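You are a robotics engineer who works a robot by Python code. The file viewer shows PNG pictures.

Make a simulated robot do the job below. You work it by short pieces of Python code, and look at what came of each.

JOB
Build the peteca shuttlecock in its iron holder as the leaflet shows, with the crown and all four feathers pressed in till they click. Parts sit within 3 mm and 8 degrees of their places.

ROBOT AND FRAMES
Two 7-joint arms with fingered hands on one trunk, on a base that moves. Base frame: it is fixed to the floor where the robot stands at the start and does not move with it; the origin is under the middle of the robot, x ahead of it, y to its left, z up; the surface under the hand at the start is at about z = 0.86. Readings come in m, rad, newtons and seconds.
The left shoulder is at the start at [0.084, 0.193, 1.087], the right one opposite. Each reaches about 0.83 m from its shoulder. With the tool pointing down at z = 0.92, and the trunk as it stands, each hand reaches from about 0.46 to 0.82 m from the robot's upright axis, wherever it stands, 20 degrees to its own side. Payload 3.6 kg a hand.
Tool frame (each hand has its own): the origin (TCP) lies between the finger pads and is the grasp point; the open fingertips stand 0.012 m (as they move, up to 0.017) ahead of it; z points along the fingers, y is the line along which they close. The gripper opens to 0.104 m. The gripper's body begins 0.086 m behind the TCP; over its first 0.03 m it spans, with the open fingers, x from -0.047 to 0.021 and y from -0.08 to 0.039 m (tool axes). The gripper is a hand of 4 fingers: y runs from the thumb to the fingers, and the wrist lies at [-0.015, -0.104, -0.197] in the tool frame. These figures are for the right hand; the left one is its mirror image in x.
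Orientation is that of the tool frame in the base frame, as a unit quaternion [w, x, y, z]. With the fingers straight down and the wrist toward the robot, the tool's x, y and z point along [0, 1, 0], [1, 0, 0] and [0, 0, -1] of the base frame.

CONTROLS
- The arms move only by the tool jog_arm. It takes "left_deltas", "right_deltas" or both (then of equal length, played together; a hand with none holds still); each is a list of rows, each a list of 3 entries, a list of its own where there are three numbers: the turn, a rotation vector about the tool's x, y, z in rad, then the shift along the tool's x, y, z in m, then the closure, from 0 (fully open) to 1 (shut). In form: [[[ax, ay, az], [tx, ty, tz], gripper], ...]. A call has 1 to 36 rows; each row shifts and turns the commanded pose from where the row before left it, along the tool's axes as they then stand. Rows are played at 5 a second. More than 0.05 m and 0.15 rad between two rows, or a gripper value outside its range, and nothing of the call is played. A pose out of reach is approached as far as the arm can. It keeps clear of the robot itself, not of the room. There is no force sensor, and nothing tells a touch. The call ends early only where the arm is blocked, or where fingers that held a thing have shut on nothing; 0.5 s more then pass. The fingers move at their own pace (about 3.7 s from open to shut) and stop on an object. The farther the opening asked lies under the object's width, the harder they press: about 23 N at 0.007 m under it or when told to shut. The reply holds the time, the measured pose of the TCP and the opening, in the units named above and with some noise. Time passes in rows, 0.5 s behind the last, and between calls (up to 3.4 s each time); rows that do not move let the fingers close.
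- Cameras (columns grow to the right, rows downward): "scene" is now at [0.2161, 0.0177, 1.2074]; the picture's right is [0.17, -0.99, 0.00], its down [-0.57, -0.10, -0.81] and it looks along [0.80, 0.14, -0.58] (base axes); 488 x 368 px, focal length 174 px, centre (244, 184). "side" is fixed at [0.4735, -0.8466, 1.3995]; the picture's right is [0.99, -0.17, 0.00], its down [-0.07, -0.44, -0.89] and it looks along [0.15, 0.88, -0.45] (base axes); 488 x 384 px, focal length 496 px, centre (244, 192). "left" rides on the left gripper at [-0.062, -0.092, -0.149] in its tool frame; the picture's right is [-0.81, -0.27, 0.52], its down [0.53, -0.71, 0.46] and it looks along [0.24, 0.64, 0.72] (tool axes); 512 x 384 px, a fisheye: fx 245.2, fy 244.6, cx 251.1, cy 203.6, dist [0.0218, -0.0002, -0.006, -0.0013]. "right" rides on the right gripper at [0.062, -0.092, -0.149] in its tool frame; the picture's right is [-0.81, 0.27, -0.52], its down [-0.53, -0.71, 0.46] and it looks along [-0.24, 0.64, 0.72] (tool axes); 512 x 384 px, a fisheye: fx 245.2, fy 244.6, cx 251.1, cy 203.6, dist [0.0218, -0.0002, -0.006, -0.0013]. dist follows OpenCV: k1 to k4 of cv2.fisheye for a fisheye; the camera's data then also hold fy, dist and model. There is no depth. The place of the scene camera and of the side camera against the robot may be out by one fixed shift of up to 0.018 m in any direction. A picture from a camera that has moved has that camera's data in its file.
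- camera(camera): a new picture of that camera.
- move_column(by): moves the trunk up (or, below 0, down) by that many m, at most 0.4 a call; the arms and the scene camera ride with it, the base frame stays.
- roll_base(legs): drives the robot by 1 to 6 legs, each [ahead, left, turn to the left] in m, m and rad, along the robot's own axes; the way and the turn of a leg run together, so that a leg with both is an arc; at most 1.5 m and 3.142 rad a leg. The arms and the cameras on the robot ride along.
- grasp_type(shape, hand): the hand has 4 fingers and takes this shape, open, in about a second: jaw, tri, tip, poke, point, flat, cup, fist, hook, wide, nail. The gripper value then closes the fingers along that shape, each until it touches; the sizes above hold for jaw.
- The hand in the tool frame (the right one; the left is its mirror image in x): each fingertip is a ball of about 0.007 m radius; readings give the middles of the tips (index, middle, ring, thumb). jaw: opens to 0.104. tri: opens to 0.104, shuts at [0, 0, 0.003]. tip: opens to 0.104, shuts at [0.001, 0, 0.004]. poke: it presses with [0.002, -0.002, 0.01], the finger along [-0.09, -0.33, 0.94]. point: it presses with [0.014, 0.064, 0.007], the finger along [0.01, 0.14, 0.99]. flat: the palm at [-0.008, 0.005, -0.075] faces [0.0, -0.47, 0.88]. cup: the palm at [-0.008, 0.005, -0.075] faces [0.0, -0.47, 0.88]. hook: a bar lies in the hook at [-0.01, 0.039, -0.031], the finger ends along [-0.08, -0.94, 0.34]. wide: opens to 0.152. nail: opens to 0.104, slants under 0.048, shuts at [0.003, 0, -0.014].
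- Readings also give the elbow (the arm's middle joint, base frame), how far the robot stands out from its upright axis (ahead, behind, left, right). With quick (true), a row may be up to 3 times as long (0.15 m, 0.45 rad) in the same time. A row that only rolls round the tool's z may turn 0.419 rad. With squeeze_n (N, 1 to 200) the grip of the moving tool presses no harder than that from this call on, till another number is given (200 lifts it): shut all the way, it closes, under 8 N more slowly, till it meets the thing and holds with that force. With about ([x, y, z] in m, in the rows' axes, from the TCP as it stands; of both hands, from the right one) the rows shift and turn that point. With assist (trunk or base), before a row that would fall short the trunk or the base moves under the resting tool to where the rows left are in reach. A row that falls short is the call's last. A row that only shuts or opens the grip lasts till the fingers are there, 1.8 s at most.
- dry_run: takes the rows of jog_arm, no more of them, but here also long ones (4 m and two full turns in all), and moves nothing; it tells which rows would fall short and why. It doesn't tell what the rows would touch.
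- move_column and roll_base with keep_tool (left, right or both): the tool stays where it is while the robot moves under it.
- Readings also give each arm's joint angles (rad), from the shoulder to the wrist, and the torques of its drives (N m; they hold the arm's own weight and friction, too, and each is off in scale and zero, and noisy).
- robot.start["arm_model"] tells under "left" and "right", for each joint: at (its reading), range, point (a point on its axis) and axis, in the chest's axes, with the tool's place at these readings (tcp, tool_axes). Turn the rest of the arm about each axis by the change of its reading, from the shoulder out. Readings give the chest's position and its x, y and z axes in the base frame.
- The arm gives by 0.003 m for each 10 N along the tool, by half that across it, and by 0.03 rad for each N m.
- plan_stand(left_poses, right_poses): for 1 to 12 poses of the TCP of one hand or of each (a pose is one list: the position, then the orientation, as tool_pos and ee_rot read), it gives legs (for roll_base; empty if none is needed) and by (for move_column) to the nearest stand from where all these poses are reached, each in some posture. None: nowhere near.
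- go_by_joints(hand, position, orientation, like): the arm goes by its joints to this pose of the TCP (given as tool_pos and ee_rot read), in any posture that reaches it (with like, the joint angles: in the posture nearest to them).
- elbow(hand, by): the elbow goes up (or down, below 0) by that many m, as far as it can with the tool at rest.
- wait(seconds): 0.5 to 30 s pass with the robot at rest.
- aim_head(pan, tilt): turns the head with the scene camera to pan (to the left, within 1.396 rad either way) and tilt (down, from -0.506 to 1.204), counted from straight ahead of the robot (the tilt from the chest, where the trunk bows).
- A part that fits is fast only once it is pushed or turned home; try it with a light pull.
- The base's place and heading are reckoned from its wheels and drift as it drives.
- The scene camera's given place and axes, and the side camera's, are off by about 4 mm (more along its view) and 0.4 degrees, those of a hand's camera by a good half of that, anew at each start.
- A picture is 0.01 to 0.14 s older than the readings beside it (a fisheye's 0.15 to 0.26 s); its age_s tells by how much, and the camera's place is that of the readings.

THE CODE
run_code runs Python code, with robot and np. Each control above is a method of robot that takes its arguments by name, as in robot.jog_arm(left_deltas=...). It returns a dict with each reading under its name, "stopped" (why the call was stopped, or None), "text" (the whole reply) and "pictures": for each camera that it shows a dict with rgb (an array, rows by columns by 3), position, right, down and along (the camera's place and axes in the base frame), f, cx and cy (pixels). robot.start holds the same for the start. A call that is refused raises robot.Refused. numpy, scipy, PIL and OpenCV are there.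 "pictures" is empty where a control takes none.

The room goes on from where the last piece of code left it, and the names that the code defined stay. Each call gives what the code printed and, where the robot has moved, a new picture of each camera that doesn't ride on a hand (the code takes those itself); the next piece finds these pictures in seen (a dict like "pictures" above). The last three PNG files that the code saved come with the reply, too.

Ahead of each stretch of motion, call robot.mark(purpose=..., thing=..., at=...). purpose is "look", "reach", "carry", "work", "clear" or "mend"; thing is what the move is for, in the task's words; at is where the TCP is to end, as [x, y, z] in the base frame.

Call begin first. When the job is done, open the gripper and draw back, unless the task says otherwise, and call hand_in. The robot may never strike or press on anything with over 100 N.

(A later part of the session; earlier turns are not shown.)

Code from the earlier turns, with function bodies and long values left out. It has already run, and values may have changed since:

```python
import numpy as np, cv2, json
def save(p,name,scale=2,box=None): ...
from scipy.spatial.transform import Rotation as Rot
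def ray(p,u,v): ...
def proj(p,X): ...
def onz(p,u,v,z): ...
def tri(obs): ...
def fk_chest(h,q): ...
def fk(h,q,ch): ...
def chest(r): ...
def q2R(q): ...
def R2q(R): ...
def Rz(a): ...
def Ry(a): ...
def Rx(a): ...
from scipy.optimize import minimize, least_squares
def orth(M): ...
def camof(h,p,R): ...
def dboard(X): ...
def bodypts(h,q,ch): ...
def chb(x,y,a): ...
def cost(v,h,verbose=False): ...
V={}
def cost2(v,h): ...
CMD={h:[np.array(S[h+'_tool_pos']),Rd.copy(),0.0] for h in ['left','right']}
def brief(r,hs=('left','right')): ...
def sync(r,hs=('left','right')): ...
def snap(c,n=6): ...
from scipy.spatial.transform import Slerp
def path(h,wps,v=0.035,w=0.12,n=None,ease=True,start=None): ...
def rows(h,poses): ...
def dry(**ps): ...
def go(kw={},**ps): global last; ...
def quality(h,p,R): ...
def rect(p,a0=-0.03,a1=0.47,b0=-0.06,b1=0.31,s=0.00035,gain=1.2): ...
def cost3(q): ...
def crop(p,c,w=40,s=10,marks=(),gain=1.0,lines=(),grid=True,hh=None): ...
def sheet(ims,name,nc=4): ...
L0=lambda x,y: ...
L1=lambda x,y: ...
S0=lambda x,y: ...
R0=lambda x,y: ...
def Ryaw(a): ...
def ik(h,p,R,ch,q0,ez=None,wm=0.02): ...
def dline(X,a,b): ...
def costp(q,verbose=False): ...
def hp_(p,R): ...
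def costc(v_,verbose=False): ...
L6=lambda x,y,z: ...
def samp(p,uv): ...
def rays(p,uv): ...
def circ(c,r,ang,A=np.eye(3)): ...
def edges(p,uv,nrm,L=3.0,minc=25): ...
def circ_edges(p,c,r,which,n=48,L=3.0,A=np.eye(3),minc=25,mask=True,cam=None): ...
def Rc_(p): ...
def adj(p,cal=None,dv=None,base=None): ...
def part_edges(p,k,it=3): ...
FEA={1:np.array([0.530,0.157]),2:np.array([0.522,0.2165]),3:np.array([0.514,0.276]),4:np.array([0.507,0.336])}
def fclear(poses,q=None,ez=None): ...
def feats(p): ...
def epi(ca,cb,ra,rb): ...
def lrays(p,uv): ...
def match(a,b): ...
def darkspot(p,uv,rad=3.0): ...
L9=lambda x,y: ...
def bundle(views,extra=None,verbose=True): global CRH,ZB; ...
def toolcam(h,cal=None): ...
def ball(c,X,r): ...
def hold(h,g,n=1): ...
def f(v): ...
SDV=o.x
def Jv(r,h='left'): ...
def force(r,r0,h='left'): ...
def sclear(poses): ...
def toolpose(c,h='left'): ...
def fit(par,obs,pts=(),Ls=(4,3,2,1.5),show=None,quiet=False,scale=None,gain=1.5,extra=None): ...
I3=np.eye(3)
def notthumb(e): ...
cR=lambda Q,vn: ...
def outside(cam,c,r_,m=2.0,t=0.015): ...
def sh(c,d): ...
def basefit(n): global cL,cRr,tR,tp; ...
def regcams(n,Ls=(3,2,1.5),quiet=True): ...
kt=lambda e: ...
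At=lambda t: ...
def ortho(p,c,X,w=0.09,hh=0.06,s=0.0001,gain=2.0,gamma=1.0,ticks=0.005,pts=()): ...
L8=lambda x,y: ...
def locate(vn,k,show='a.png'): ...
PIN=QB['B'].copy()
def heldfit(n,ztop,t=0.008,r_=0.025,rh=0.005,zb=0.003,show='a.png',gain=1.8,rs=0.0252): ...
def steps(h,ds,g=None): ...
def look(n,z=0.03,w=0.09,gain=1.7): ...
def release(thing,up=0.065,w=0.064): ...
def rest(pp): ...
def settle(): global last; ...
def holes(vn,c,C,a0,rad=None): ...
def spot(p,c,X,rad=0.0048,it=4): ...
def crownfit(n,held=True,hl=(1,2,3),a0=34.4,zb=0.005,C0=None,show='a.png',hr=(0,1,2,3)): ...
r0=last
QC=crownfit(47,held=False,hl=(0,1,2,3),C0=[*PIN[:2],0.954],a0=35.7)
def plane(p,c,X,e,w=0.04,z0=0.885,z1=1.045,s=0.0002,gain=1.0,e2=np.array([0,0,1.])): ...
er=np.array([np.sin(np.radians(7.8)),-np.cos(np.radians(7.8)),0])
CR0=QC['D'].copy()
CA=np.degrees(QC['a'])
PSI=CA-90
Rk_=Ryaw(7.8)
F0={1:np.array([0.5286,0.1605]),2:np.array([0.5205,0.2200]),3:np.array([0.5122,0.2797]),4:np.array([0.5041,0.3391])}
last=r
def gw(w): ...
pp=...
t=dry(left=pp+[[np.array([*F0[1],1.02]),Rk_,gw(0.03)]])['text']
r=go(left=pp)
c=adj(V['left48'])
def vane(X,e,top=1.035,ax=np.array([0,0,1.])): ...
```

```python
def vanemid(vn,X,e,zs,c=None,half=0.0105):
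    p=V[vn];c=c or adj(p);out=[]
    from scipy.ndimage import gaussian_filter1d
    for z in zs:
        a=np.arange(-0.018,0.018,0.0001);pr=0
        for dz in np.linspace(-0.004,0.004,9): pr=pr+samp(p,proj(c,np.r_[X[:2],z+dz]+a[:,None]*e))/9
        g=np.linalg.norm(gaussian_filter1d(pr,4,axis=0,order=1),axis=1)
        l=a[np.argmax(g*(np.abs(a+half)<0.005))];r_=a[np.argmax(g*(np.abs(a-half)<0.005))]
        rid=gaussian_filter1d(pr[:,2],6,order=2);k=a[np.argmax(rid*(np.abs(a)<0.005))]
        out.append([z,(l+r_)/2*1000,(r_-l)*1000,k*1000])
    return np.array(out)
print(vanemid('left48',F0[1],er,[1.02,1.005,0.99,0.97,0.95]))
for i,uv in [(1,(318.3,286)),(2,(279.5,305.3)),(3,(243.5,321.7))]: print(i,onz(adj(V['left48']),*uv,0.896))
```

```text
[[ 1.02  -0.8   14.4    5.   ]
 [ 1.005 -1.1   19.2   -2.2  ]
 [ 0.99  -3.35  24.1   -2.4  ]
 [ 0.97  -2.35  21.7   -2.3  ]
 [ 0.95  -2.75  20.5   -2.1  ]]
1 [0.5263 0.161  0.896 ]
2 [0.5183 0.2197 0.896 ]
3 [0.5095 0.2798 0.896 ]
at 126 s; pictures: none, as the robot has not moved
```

```python
r0=last
pp=path('left',[([F0[1][0],F0[1][1]+0.0003,1.021],Rk_,gw(0.02))],v=0.016)
r=go(left=pp);print(r['left_fingertips'],force(r,r0))
for c in ['left','side']: V[c+'49']=snap(c,8)
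r=go(kw=dict(squeeze_n=20),left=hold('left',1.0,1));print(r['left_fingertips'],force(r,r0))
for c in ['left','side']: V[c+'50']=snap(c,8)
sheet([crop(V['left49'],(285,260),120,5),crop(V['side49'],(192,160),50,9,hh=90),crop(V['left50'],(285,260),120,5),crop(V['side50'],(192,160),50,9,hh=90)][2:]+[crop(V['side49'],(192,160),50,9,hh=90)],'a.png')
```

```text
t 127.2 stopped None base [0.067, -0.0032, 0.049] chest [0.1089, 0.0009, 1.2261]
left [0.5276, 0.1615, 1.0208] err mm [-1.   0.7 -0.2] deg [-0.17  0.15  0.23] w 0.0168 q [1.906, 0.906, -1.491, 2.267, 0.911, -1.534, 1.447] tau [9.24, 0.91, 9.79, 0.41, -0.76, 0.2, 0.09]
["left joints allow a turn about the tool's z of: [4.189, -1.745]"]
[[-0.001, 0.0146, 0.0039], [0.0091, -0.0035, -0.0473], [0.025, -0.0069, -0.056], [-0.0002, -0.0139, 0.0024]] [ 0.826   0.0187 -1.427 ]
t 128.3 stopped None base [0.067, -0.0032, 0.049] chest [0.1089, 0.0009, 1.2261]
left [0.5276, 0.1615, 1.0213] err mm [-1.   0.7  0.3] deg [-0.17  0.15  0.23] w 0.0 q [1.906, 0.906, -1.489, 2.267, 0.913, -1.536, 1.447] tau [8.51, 0.79, 9.37, 0.44, -0.89, 0.24, 0.13]
["left joints allow a turn about the tool's z of: [4.189, -1.745]"]
[[-0.0019, 0.0042, 0.0042], [0.0091, -0.0035, -0.0473], [0.025, -0.0068, -0.0552], [-0.0005, -0.0086, 0.0034]] [-0.49    0.2481  0.237 ]
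at 128 s; pictures: scene, side, a.png
```

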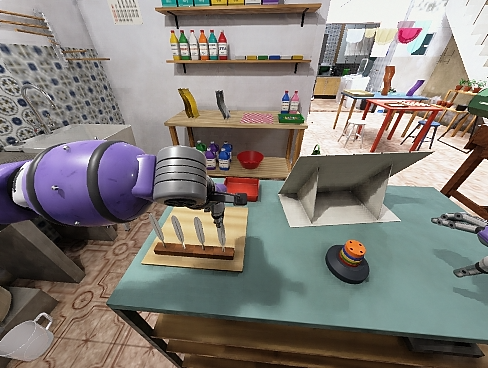

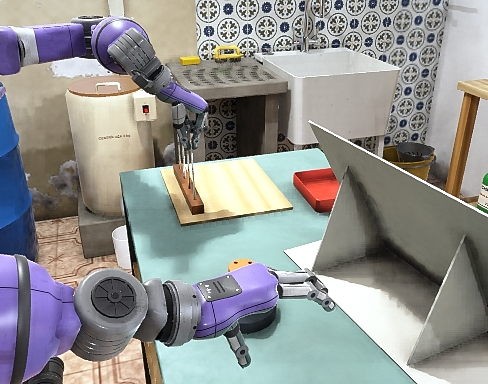

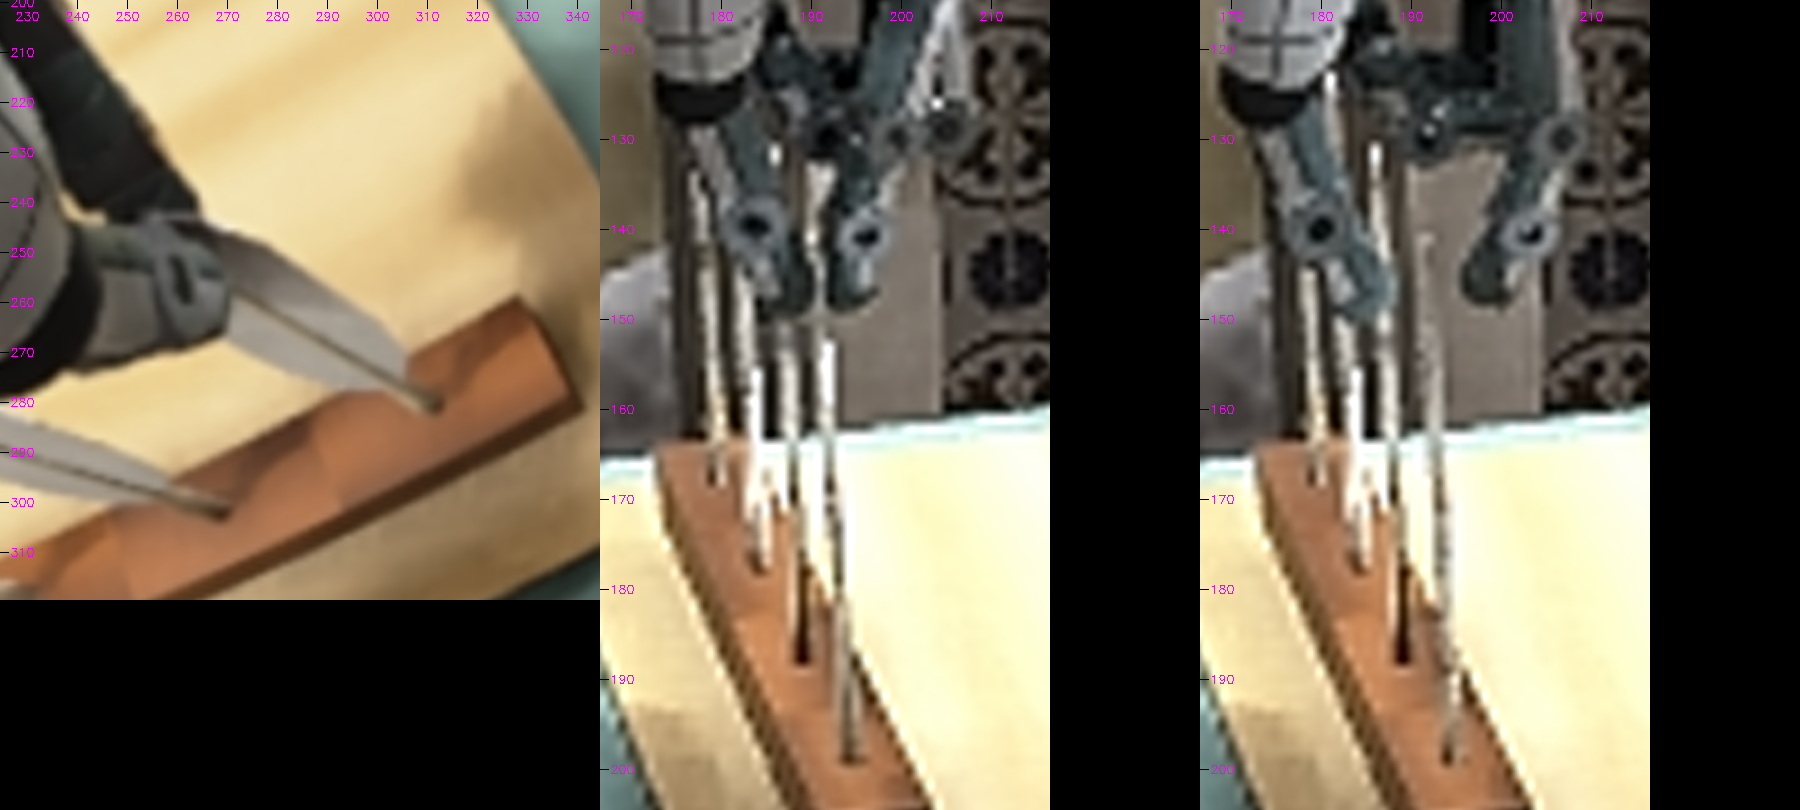

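```python
HOLE={k:CR0+0.016*np.array([np.cos(np.radians(CA+a)),np.sin(np.radians(CA+a)),0]) for k,a in [('M+',0),('S-',90),('M-',180),('S+',270)]}
robot.mark(purpose='carry',thing='first feather',at=[float(HOLE['S+'][0]),float(HOLE['S+'][1]),1.08])
r=go(left=steps('left',[[0,0,z] for z in [3,9,17,27,37,43,44.7,45]]));print(r['left_fingertips'],force(r,r0))
for c in ['left','side']: V[c+'51']=snap(c,8)
sheet([crop(V['left50'],(285,260),100,5),crop(V['left51'],(285,260),100,5),crop(V['side51'],(192,152),50,6,hh=110)],'a.png')
```

```text
t 130.1 stopped None base [0.067, -0.0032, 0.049] chest [0.1089, 0.0009, 1.2261]
left [0.5287, 0.1611, 1.066] err mm [0.1 0.3 0. ] deg [-0.17  0.15  0.23] w 0.0 q [2.005, 0.897, -1.436, 2.255, 1.044, -1.588, 1.414] tau [9.03, -0.27, 9.77, -0.88, -0.7, 0.17, 0.11]
["left joints allow a turn about the tool's z of: [4.014, -2.094]"]
[[-0.0016, 0.0028, 0.004], [0.01, -0.0021, -0.0593], [0.0245, -0.0043, -0.0661], [0.0012, -0.0069, 0.003]] [-0.4349  0.1017  0.303 ]
at 130 s; pictures: scene, side, a.png
```

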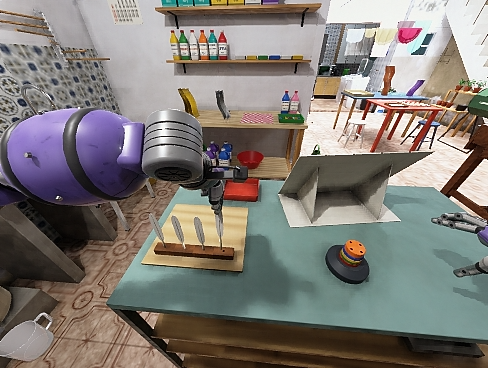

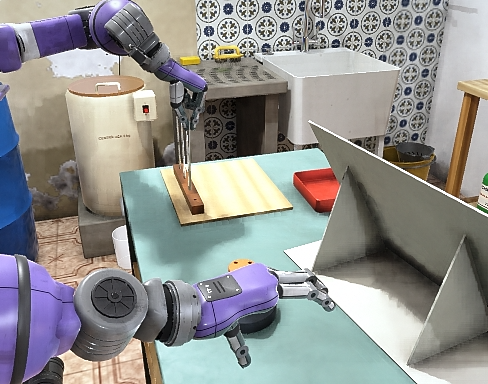

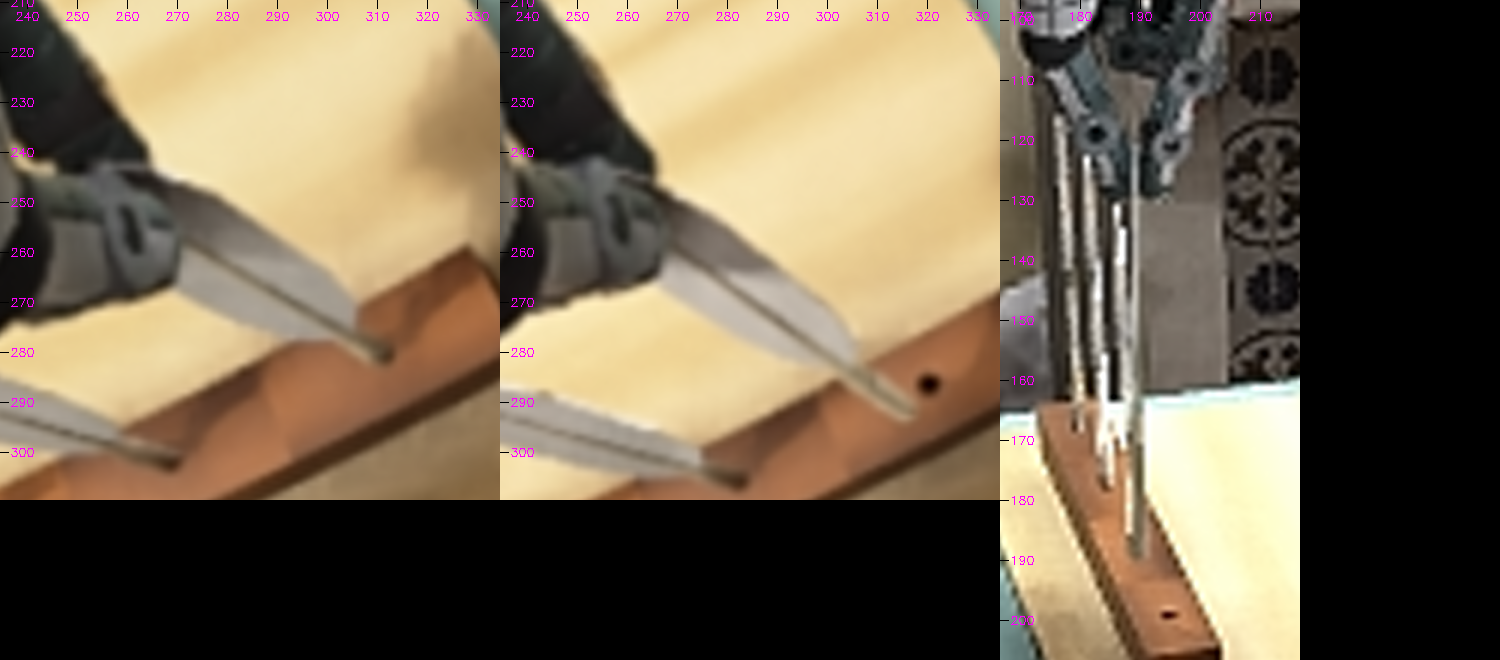

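```python
cL=adj(V['left51']);tp,tR=toolpose(cL);cs=adj(V['side51'],dv=SDV)
hl_=darkspot(V['left51'],(320.4,286.3),4);hs_=darkspot(V['side51'],(194.7,199),2.5)
Hk=onz(cL,*hl_,0.896);du=proj(cs,Hk)-hs_;print(Hk,du)
tipW,e=tri([(cL,316.3,292.3),(cs,189.3+du[0],189.3+du[1])]);print(tipW,e,tR.T@(tipW-tp))
gW=tp+tR@[0,-0.002,0.0];ax=(gW-tipW);Lg=np.linalg.norm(ax);ax/=Lg;print(ax,Lg)
def vanefit(p,c,B,ax,ss=(0.055,0.065,0.075,0.085,0.095,0.105,0.115)):
    """edges of the vane across the line of sight; s from the tip"""
    from scipy.ndimage import gaussian_filter1d
    v=B-c['position'];v-=ax*(v@ax);D=np.linalg.norm(v);v/=D;e=np.cross(v,ax);out=[]
    for s in ss:
        a=np.arange(-0.016,0.016,0.0001);pr=np.mean([samp(p,proj(c,B+ax*(s+dz)+a[:,None]*e)) for dz in np.linspace(-0.004,0.004,9)],0)
        g=np.linalg.norm(gaussian_filter1d(pr,4,axis=0,order=1),axis=1)
        rid=gaussian_filter1d(pr[:,2],6,order=2);k=a[np.argmax(rid*(np.abs(a)<0.004))]
        l=a[np.argmax(g*(a<k-0.0035))];r_=a[np.argmax(g*(a>k+0.0035))]
        out.append([s*1000,l*1000,r_*1000,(l+r_)/2*1000,(r_-l)*1000,k*1000])
    return np.array(out),np.degrees(np.arctan2(v[1],v[0]))
print(*vanefit(V['left51'],cL,tipW,ax))
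c49=adj(V['left49']);print(*vanefit(V['left49'],c49,np.r_[Hk[:2],0.876],np.array([0,0,1.])))
c49=adj(V['left50']);print(*vanefit(V['left50'],c49,np.r_[Hk[:2],0.876],np.array([0,0,1.])))
```

```text
[0.5291 0.1599 0.896 ] [ 0.2987 -0.1418]
[0.5178 0.1616 0.9204] [0.0004, 0.0004] [ 0.0037 -0.0097  0.1462]
[ 0.0574 -0.0147  0.9982] 0.1464809802136046
[[ 55.    -9.9    6.9   -1.5   16.8   -0.1 ]
 [ 65.   -15.1    8.4   -3.35  23.5   -0.2 ]
 [ 75.    -5.8    8.6    1.4   14.4   -0.2 ]
 [ 85.    -6.5    8.4    0.95  14.9   -0.1 ]
 [ 95.    -7.     8.2    0.6   15.2   -0.2 ]
 [105.    -7.1    7.9    0.4   15.    -0.3 ]
 [115.    -7.1    7.9    0.4   15.    -0.1 ]] 37.16535287936017
[[ 55.    -5.1    7.2    1.05  12.3   -0.5 ]
 [ 65.   -10.     8.2   -0.9   18.2   -0.6 ]
 [ 75.   -14.9    8.8   -3.05  23.7   -0.8 ]
 [ 85.    -9.3    8.8   -0.25  18.1   -1.  ]
 [ 95.    -9.8    8.    -0.9   17.8   -1.  ]
 [105.    -9.6    7.7   -0.95  17.3   -1.  ]
 [115.   -13.9    8.    -2.95  21.9   -1.  ]] 39.48776104687165
[[ 55.    -5.6    6.8    0.6   12.4   -0.9 ]
 [ 65.    -7.9    7.9   -0.    15.8   -1.1 ]
 [ 75.   -14.9    7.9   -3.5   22.8   -1.3 ]
 [ 85.    -9.7    7.8   -0.95  17.5   -1.4 ]
 [ 95.   -10.2    7.6   -1.3   17.8   -1.6 ]
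 [105.   -10.3    7.5   -1.4   17.8   -1.7 ]
 [115.   -10.6    7.4   -1.6   18.    -1.7 ]] 39.487749997281774
at 130 s; pictures: none, as the robot has not moved
```

```python
def fframe(ax,yaw):
    n=np.array([np.cos(np.radians(yaw)),np.sin(np.radians(yaw)),0]);n-=ax*(n@ax);n/=np.linalg.norm(n);return np.stack([n,np.cross(ax,n),ax],1)
Z=np.array([0,0,1.])
FT=[tR.T@(tipW-tp),tR.T@fframe(ax,-6.7)]
def toolfor(tip,yaw=None):
    R=fframe(Z,PSI if yaw is None else yaw)@FT[1].T;return np.array(tip)-R@FT[0],R
OFF=np.array([0.001,0.0005,0.001])
pT,RT=toolfor(HOLE['S+']+[0,0,0.015]+OFF);print(pT,RT)
sl=Slerp([0,1],Rot.from_matrix([CMD['left'][1],RT]))
pp=rest(path('left',[([0.538,0.09,1.11],sl(0.2).as_matrix()),([0.562,-0.06,1.135],sl(0.65).as_matrix()),(pT+[-0.003,0.018,0.014],RT),(pT,RT)],v=0.032))
sclear(pp);t=dry(left=pp)['text'];assert 'every row' in t
r=go(kw=dict(squeeze_n=11),left=pp);print(r['left_fingertips'],r['left_elbow'])
def flook(n,k,N=12):
    for c in ['left','right','side']: V[c+str(n)]=snap(c,N)
    cL=adj(V['left%d'%n]);cr=adj(V['right%d'%n])
    sheet([crop(V['left%d'%n],(300,272),90,7,gain=1.3),ortho(V['right%d'%n],cr,HOLE[k]+[0,0,0.07],0.08,0.19,0.0002,gain=1.5,gamma=0.8),crop(V['side%d'%n],(243,215),60,6,hh=130)],'a.png')
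flook(52,'S+')
```

```text
[ 0.5906 -0.2082  1.1169] [[ 0.6447  0.7641  0.0239]
 [ 0.764  -0.643  -0.0528]
 [-0.025   0.0523 -0.9983]]
stand clearance [216, 200, 179, 160, 142, 129, 118, 106, 105, 108, 112, 115, 119, 121, 120, 120, 120]
every row is in reach
left fingertips at the last pose, as now bent (base frame): [[0.592, -0.212, 1.113], [0.594, -0.197, 1.175], [0.601, -0.182, 1.182], [0.586, -0.203, 1.113]]
t 134.0 stopped None base [0.067, -0.0032, 0.049] chest [0.1084, 0.0016, 1.227]
left [0.5908, -0.2075, 1.1172] err mm [0.2 0.7 0.3] deg [-0.3  -0.18 -0.03] w 0.0 q [2.161, -0.086, -1.503, 1.293, 1.299, -1.105, 0.737] tau [10.97, 1.6, 10.16, -0.62, -0.55, 0.8, 0.12]
["left joints allow a turn about the tool's z of: [1.047, -0.873]"]
[[-0.0039, 0.0022, 0.0039], [0.01, -0.0021, -0.0593], [0.0245, -0.0043, -0.0661], [-0.0017, -0.0085, 0.0027]] [0.422, 0.1517, 1.2733]
at 134 s; pictures: scene, side, a.png
```

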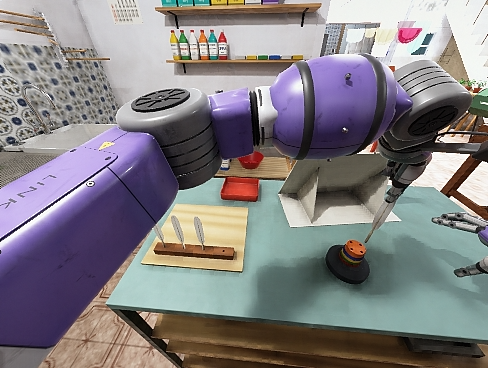

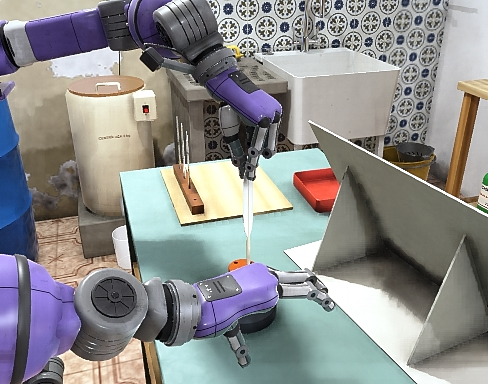

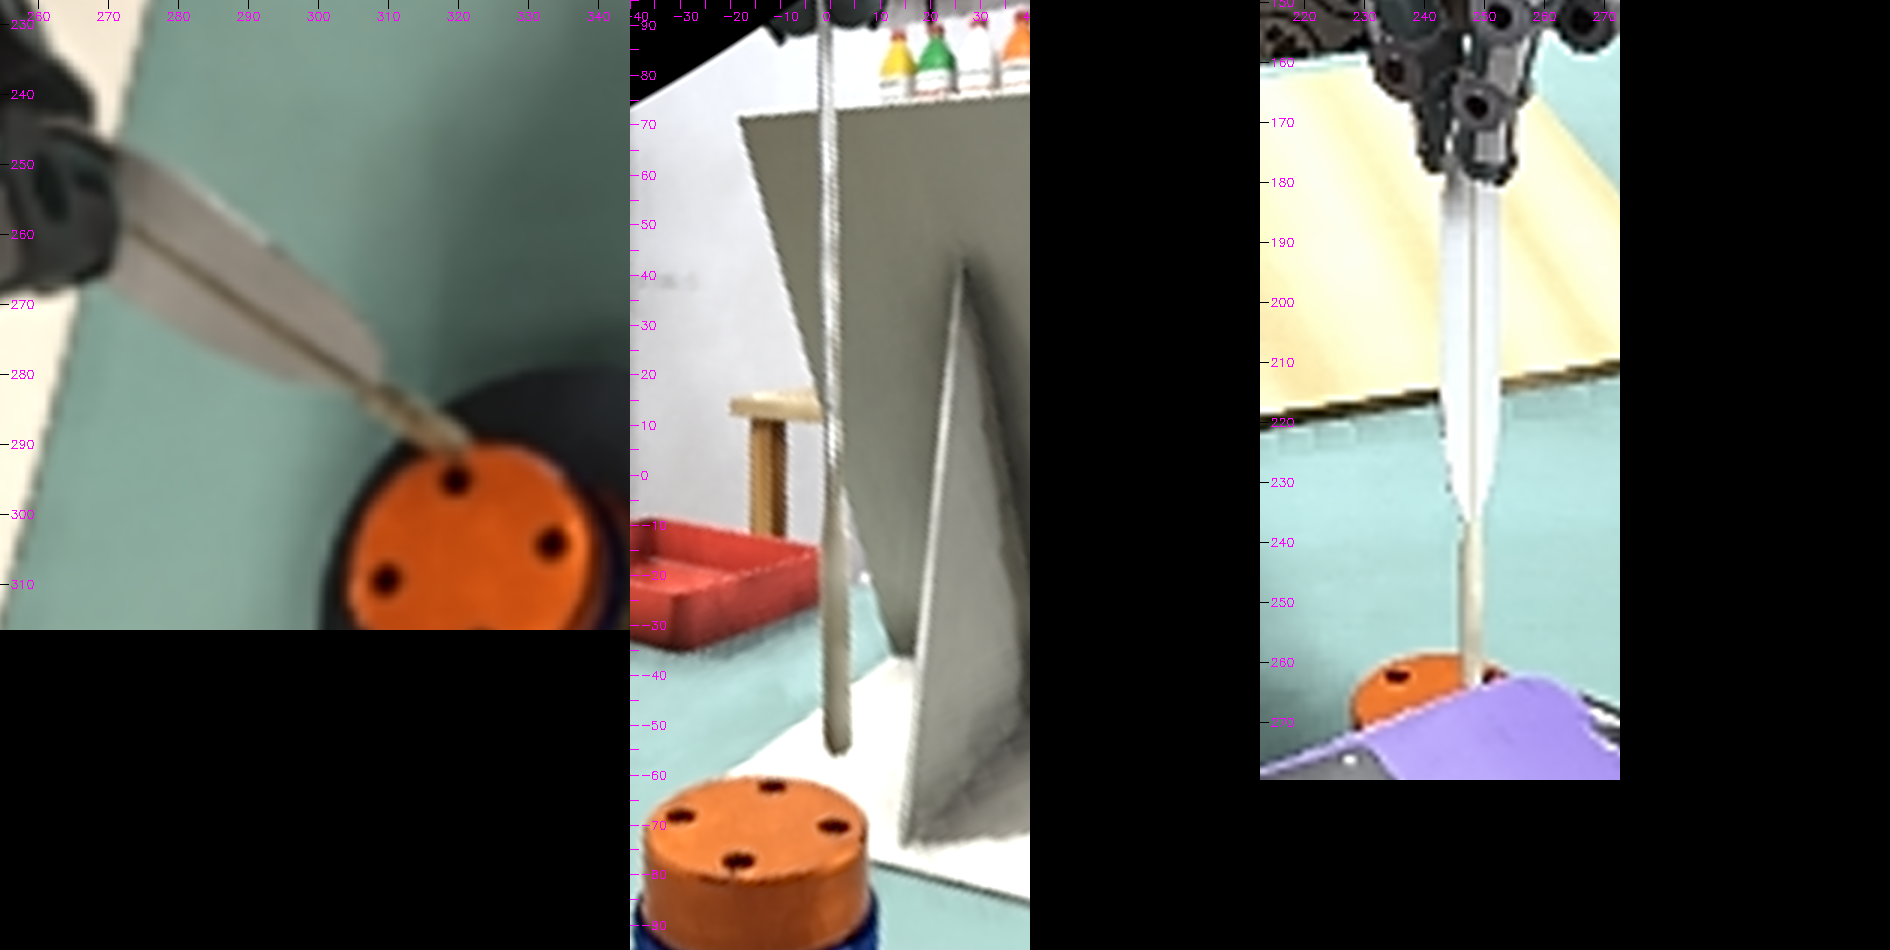

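```python
from scipy.ndimage import gaussian_filter1d
def regholes(p,c,ks):
    d=np.zeros(3)
    for it in range(2):
        cc=sh(c,d);U=np.array([spot(p,cc,HOLE[k],rad=0.0052,it=6) for k in ks]);X=np.array([HOLE[k] for k in ks])
        o=least_squares(lambda v:np.r_[np.ravel(proj(sh(c,v),X)-U)/0.2,v/0.003],d,x_scale=0.001,loss='soft_l1');d=o.x
    return sh(c,d),d,o.fun[:-3]*0.2
def cross(p,c,B,ax,s,hw,tol,avg=0.003,ridge=False):
    v=B+ax*s-c['position'];v-=ax*(v@ax);v/=np.linalg.norm(v);e=np.cross(v,ax)
    a=np.arange(-0.018,0.018,0.00005);pr=np.mean([samp(p,proj(c,B+ax*(s+dz)+a[:,None]*e)) for dz in np.linspace(-avg,avg,9)],0)
    M=np.array([[.299,.587,.114],[-.169,-.331,.5],[.5,-.419,-.081]])
    g=np.linalg.norm(gaussian_filter1d(pr@M.T,9,axis=0,order=1),axis=1)
    if ridge:
        rid=gaussian_filter1d(pr@M[0],14,order=2);k=a[np.argmax(rid*(np.abs(a)<tol))];return B+ax*s+k*e,e,0,k
    l=a[np.argmax(g*(np.abs(a+hw)<tol))];r_=a[np.argmax(g*(np.abs(a-hw)<tol))]
    return B+ax*s+(l+r_)/2*e,e,r_-l,(l+r_)/2
def fmeas(n,k,kl,kr,ks=(),B=None,show=True,yaw0=None,quillL=(0.008,0.016,0.024),quillR=(0.006,0.012,0.02,0.028),ridL=(0.06,0.08,0.1,0.115),vanR=(0.075,0.09,0.105,0.115),useS=True):
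    pl,pr_,ps_=V['left%d'%n],V['right%d'%n],V['side%d'%n]
    cL0=adj(pl);tp,tR=toolpose(cL0)
    cL,dl,el=regholes(pl,sh(cL0,-OFF),kl);cr,dr,e_r=regholes(pr_,sh(adj(pr_),QC['dr']),kr);dl=dl-OFF
    cs=sh(adj(ps_,dv=SDV),DS)
    print('dl',dl*1000,np.abs(el).max().round(2),'dr',dr*1000,np.abs(e_r).max().round(2))
    tp=tp+dl;B=tp+tR@FT[0] if B is None else np.array(B);Fw=tR@FT[1];yaw=np.degrees(np.arctan2(Fw[1,0],Fw[0,0])) if yaw0 is None else yaw0
    ax=tp+tR@[-0.001,-0.002,0]-B;ax/=np.linalg.norm(ax)
    az=lambda c:np.degrees(np.arctan2(*(B-c['position'])[[1,0]]))
    for tol in (0.0024,0.0018,0.0013):
        hw=lambda c:0.0105*abs(np.cos(np.radians(az(c)-yaw)))+0.0009*abs(np.sin(np.radians(az(c)-yaw)))
        O=[('Lq',s)+cross(pl,cL,B,ax,s,0.0026,tol) for s in quillL]+[('Lr',s)+cross(pl,cL,B,ax,s,0,tol*1.5,ridge=True) for s in ridL]
        O+=[('Rq',s)+cross(pr_,cr,B,ax,s,0.0026,tol) for s in quillR]+[('Rv',s)+cross(pr_,cr,B,ax,s,max(hw(cr),tol),tol) for s in vanR]
        if useS: O+=[('Sq',s)+cross(ps_,cs,B,ax,s,0.0026,tol) for s in (0.024,0.032)]
        def f(v):
            b_=np.r_[v[:2],B[2]];a_=np.r_[v[2:],1];a_/=np.linalg.norm(a_);return np.array([(b_+a_*o[1]-o[2])@o[3]/(0.0003 if o[0] in('Lq','Rq','Lr') else 0.0006) for o in O])
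        o=least_squares(f,np.r_[B[:2],ax[:2]/ax[2]],loss='cauchy',x_scale=[.001,.001,.01,.01]);B=np.r_[o.x[:2],B[2]];ax=np.r_[o.x[2:],1];ax/=np.linalg.norm(ax)
    print(' '.join('%s:%.1f'%(x[0],x[5]*1000) for x in O))
    ys=[]
    for nm,p,c,sg in [('L',pl,cL,-1),('S',ps_,cs,1),('R',pr_,cr,-1)]:
        w=np.array([cross(p,c,B,ax,s,max(hw(c),0.0025),0.0025)[2] for s in (0.085,0.092,0.1,0.108,0.115)]);wm=np.median(w)
        th=np.arange(0,90,0.1);mod=0.021*np.cos(np.radians(th))+(0.0 if nm=='L' else 0.0018)*np.sin(np.radians(th));ph=th[np.argmin(np.abs(mod-wm)+1e3*(th<6))]
        ys.append((az(c)+sg*ph+90)%180-90);print(nm,'az %.1f'%az(c),'w',w*1000,'yaw %.1f'%ys[-1])
    print('tip - hole mm',(B-HOLE[k])*1000,'lean deg',np.degrees(ax[:2]),'want yaw %.1f'%PSI)
    if show:
        e1=fframe(ax,ys[0])[:,1]
        sheet([crop(pl,proj(cL,B+ax*0.03),60,10,gain=1.3,marks=proj(cL,np.array([B+ax*s for s in np.arange(0,0.12,0.01)]+list(HOLE.values())))),ortho(pr_,cr,HOLE[k]+[0,0,0.015],0.04,0.05,0.00008,gain=1.4,pts=[B,B+ax*0.02,HOLE[k]],ticks=0.002)],'b.png')
    return dict(B=B,ax=ax,ys=ys,tp=tp,tR=tR,cL=cL,cr=cr,cs=cs)
_,DS,e=regholes(V['side52'],sh(adj(V['side52'],dv=SDV),[-0.002,0,0]),['S-']);DS=DS+[-0.002,0,0];print(DS)
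B1,e=tri([(sh(adj(V['left52']),-OFF),321,291.5),(sh(adj(V['right52']),QC['dr']),*proj(adj(V['right52']),HOLE['S+']+[0.001,-0.001,0.015]))]);print(B1,e)
M=fmeas(52,'S+',list(HOLE),list(HOLE),B=B1,yaw0=-47)
```

```text
[-0.0015 -0.0004 -0.0004]
[ 0.5842 -0.2103  0.9712] [0.0013, 0.0013]
dl [-1.9859 -1.8592  0.3715] 0.19 dr [-1.1559 -0.9176  0.6604] 0.12
Lq:0.9 Lq:-0.2 Lq:-0.0 Lr:0.1 Lr:-0.1 Lr:0.0 Lr:0.1 Rq:0.1 Rq:0.1 Rq:0.1 Rq:-0.4 Rv:-0.3 Rv:0.1 Rv:0.2 Rv:0.2 Sq:-0.5 Sq:-0.6
L az -13.5 w [15.55 16.05 15.1  14.9  15.  ] yaw -57.5
S az 79.9 w [14.65 14.75 14.65 14.5  14.45] yaw -49.2
R az 43.5 w [2.7  3.1  3.1  3.05 2.85] yaw -43.1
tip - hole mm [-3.9239 -4.4222 16.8295] lean deg [0.4173 1.5009] want yaw -54.8
at 134 s; pictures: b.png
```

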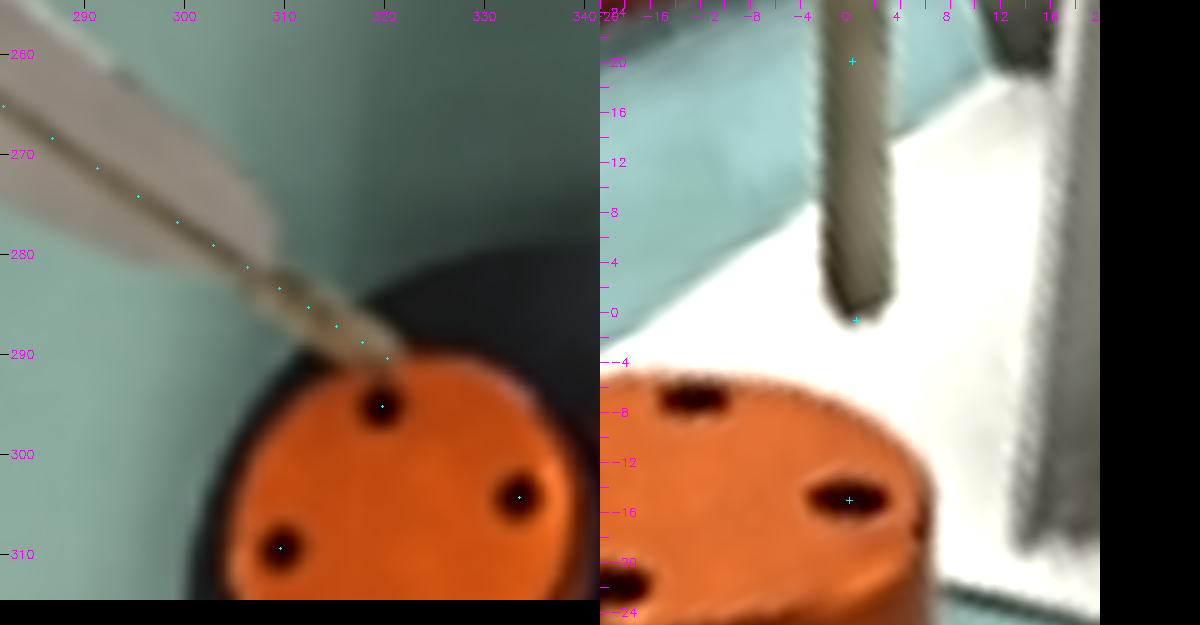

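```python
def fmove(M,k,gap,yaw,lean=True):
    """tool pose that sets the measured feather upright with its tip gap over hole k"""
    global FT
    Fw=fframe(M['ax'],yaw);FT=[M['tR'].T@(M['B']-M['tp']),M['tR'].T@Fw]
    dR=fframe(Z,PSI)@Fw.T if lean else I3
    tp2=HOLE[k]+[0,0,gap]+dR@(M['tp']-M['B'])
    return CMD['left'][0]+tp2-M['tp'],orth(dR@CMD['left'][1])
p2,R2_=fmove(M,'S+',0.003,-50.5);print((p2-CMD['left'][0])*1000)
r=go(left=rest(path('left',[(p2,R2_)],n=3)));print(r['left_fingertips'])
flook(53,'S+')
M=fmeas(53,'S+',['M+','S-','M-'],['M+','S-','M-'],quillL=(0.012,0.018,0.026))
```

```text
[  2.7679   0.269  -13.7714]
t 135.0 stopped None base [0.067, -0.0032, 0.049] chest [0.1084, 0.0016, 1.227]
left [0.5927, -0.2075, 1.102] err mm [-0.7  0.4 -1.2] deg [-0.21 -0.11  0.13] w 0.0 q [2.129, -0.087, -1.506, 1.272, 1.312, -1.08, 0.628] tau [11.27, 1.78, 10.66, -1.31, -0.39, 0.82, 0.06]
["left joints allow a turn about the tool's z of: [1.047, -0.873]"]
[[-0.0039, 0.0022, 0.0039], [0.01, -0.0021, -0.0593], [0.0245, -0.0043, -0.0661], [-0.0017, -0.0085, 0.0027]]
dl [-0.478  -1.654   0.9717] 0.08 dr [-0.9313 -1.0962  0.3706] 0.08
Lq:0.0 Lq:0.0 Lq:-0.2 Lr:0.1 Lr:-0.1 Lr:0.0 Lr:0.0 Rq:0.1 Rq:0.1 Rq:0.0 Rq:0.1 Rv:0.3 Rv:-0.0 Rv:0.0 Rv:-0.0 Sq:-0.5 Sq:-0.7
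L az -14.4 w [14.35 14.85 14.95 14.85 15.15] yaw -59.4
S az 79.6 w [15.85 16.15 16.   15.95 15.95] yaw -54.7
R az 43.6 w [4.35 4.6  4.1  4.35 4.05] yaw -39.4
tip - hole mm [ 0.2052 -0.0807  3.8188] lean deg [0.1575 0.2606] want yaw -54.8
at 135 s; pictures: scene, side, a.png, b.png
```

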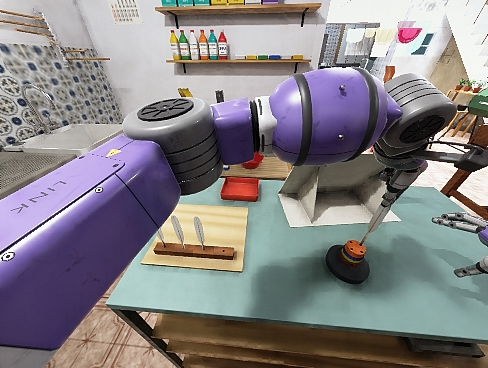

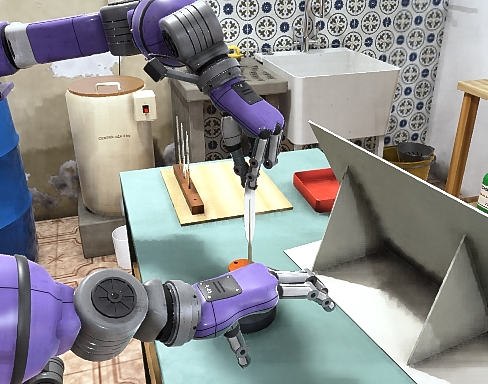

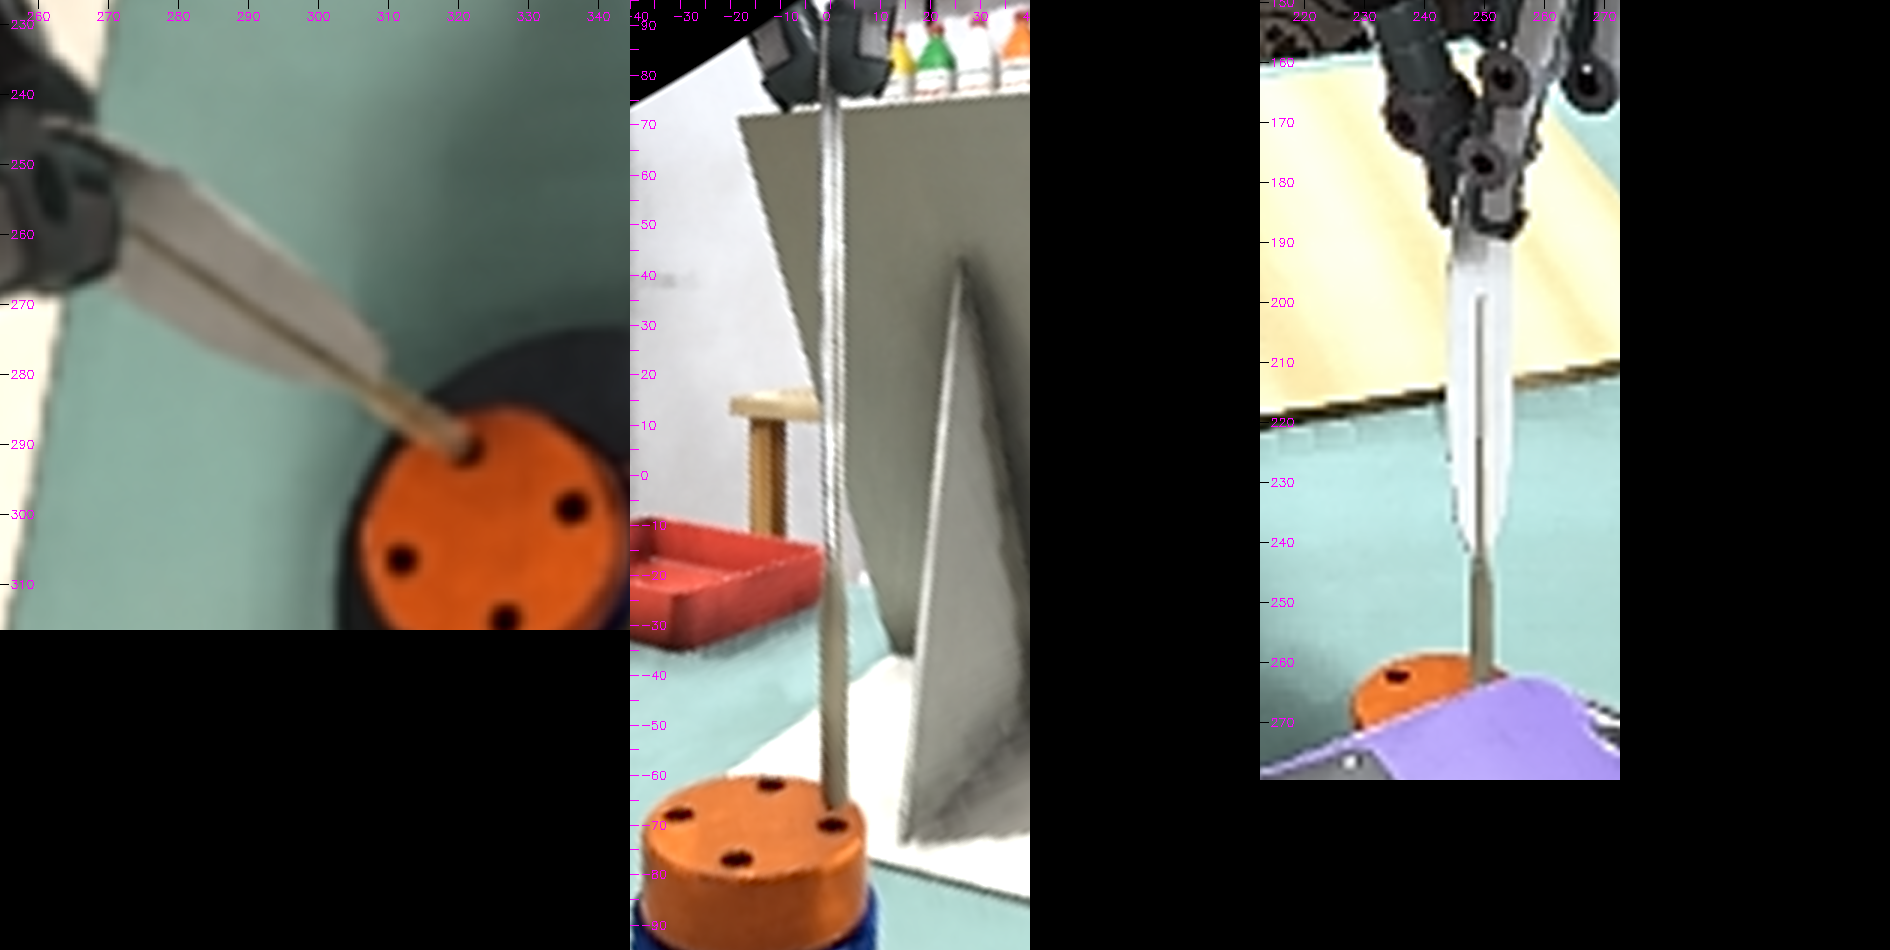

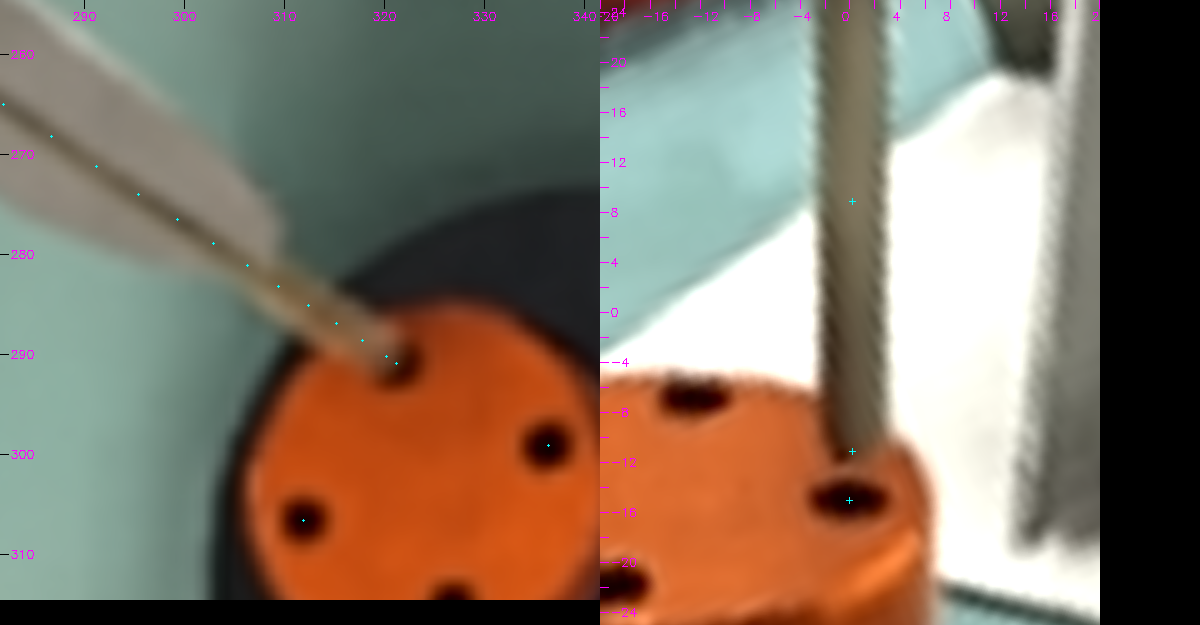

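```python
robot.mark(purpose='work',thing='first feather',at=[float(x) for x in CMD['left'][0]+[0,0,-0.018]])
r0=last;M53=M
r=go(left=steps('left',[[-0.1,0.1,z] for z in [-2,-4.5,-7,-9.5,-11.7,-12]]));print(r['left_fingertips'],force(r,r0))
def fview(ns,k,name='a.png'):
    n=ns[-1]
    for c in ['left','right','side']:
        if c+str(n) not in V: V[c+str(n)]=snap(c,10)
    sheet([ortho(V['right%d'%m],sh(adj(V['right%d'%m]),[-0.001,-0.001,0.0004]),HOLE[k]+[0,0,0.05],0.085,0.23,0.00024,gain=1.5,gamma=0.8) for m in ns]+[crop(V['left%d'%n],(300,272),90,5,gain=1.3)],name,5)
fview([53,54],'S+')
```

```text
t 136.3 stopped None base [0.067, -0.0032, 0.049] chest [0.1084, 0.0015, 1.227]
left [0.5934, -0.2086, 1.0917] err mm [ 0.1 -0.8  0.5] deg [-0.21 -0.11  0.13] w 0.0 q [2.108, -0.086, -1.518, 1.283, 1.292, -1.066, 0.641] tau [11.39, 1.79, 10.0, -0.22, -0.47, 0.82, 0.12]
["left joints allow a turn about the tool's z of: [1.047, -0.873]"]
[[-0.0039, 0.0022, 0.0039], [0.01, -0.0021, -0.0593], [0.0245, -0.0043, -0.0661], [-0.0017, -0.0085, 0.0027]] [0.0928 0.2901 0.5432]
at 136 s; pictures: scene, side, a.png
```

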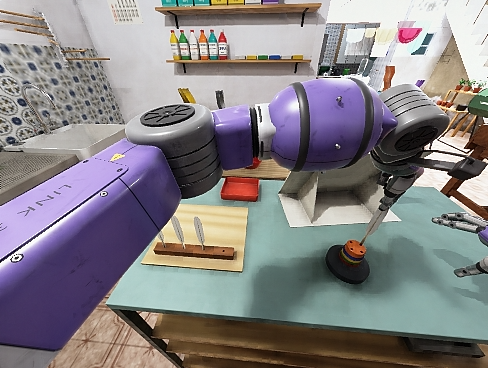

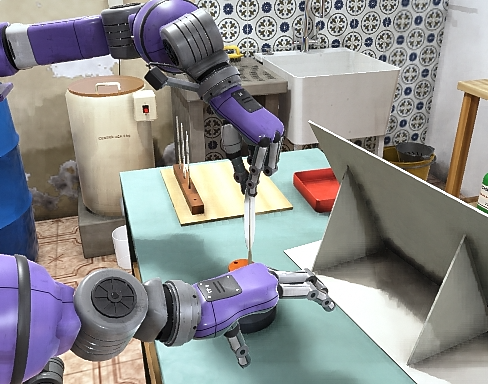

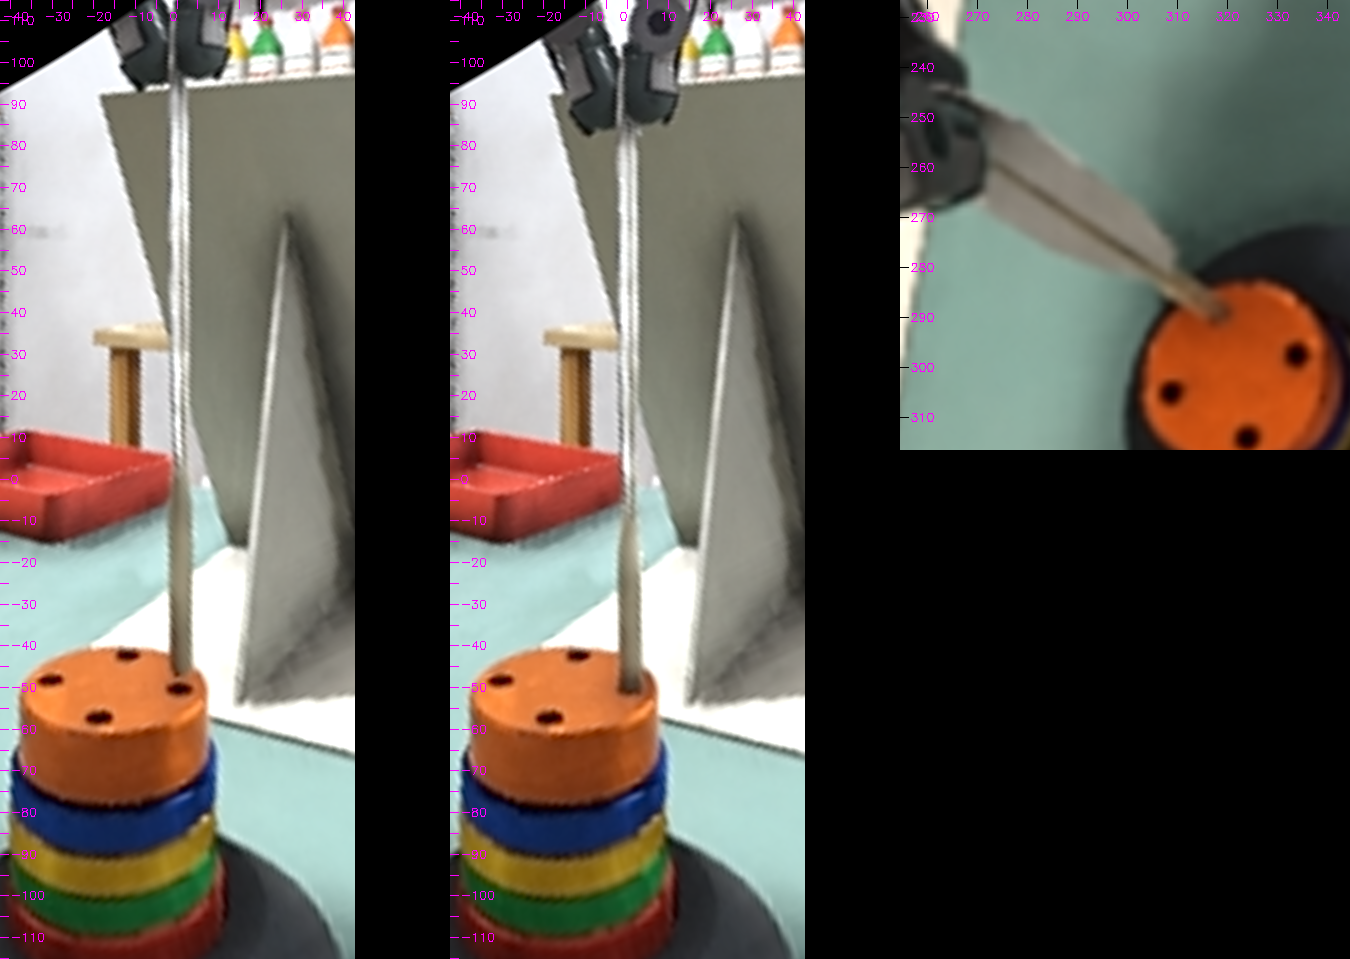

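```python
r0=last
r=go(left=steps('left',[[0,0,z] for z in [-2,-4.5,-7,-9,-10.3,-10.5]]));print(r['left_fingertips'],force(r,r0))
fview([54,55],'S+')
```

```text
t 137.7 stopped None base [0.067, -0.0032, 0.049] chest [0.1066, 0.0008, 1.2253]
left [0.5923, -0.2091, 1.0876] err mm [-1.  -1.3  6.9] deg [-0.74 -0.33 -0.03] w 0.0 q [2.098, -0.084, -1.52, 1.288, 1.278, -1.056, 0.648] tau [6.78, 0.6, 2.33, 0.31, 0.4, -0.98, -0.03]
["left joints allow a turn about the tool's z of: [1.047, -0.873]"]
[[-0.0039, 0.0022, 0.0039], [0.01, -0.0021, -0.0593], [0.0245, -0.0043, -0.0661], [-0.0017, -0.0085, 0.0027]] [ 1.2303 -1.7618 14.6554]
at 138 s; pictures: scene, side, a.png
```

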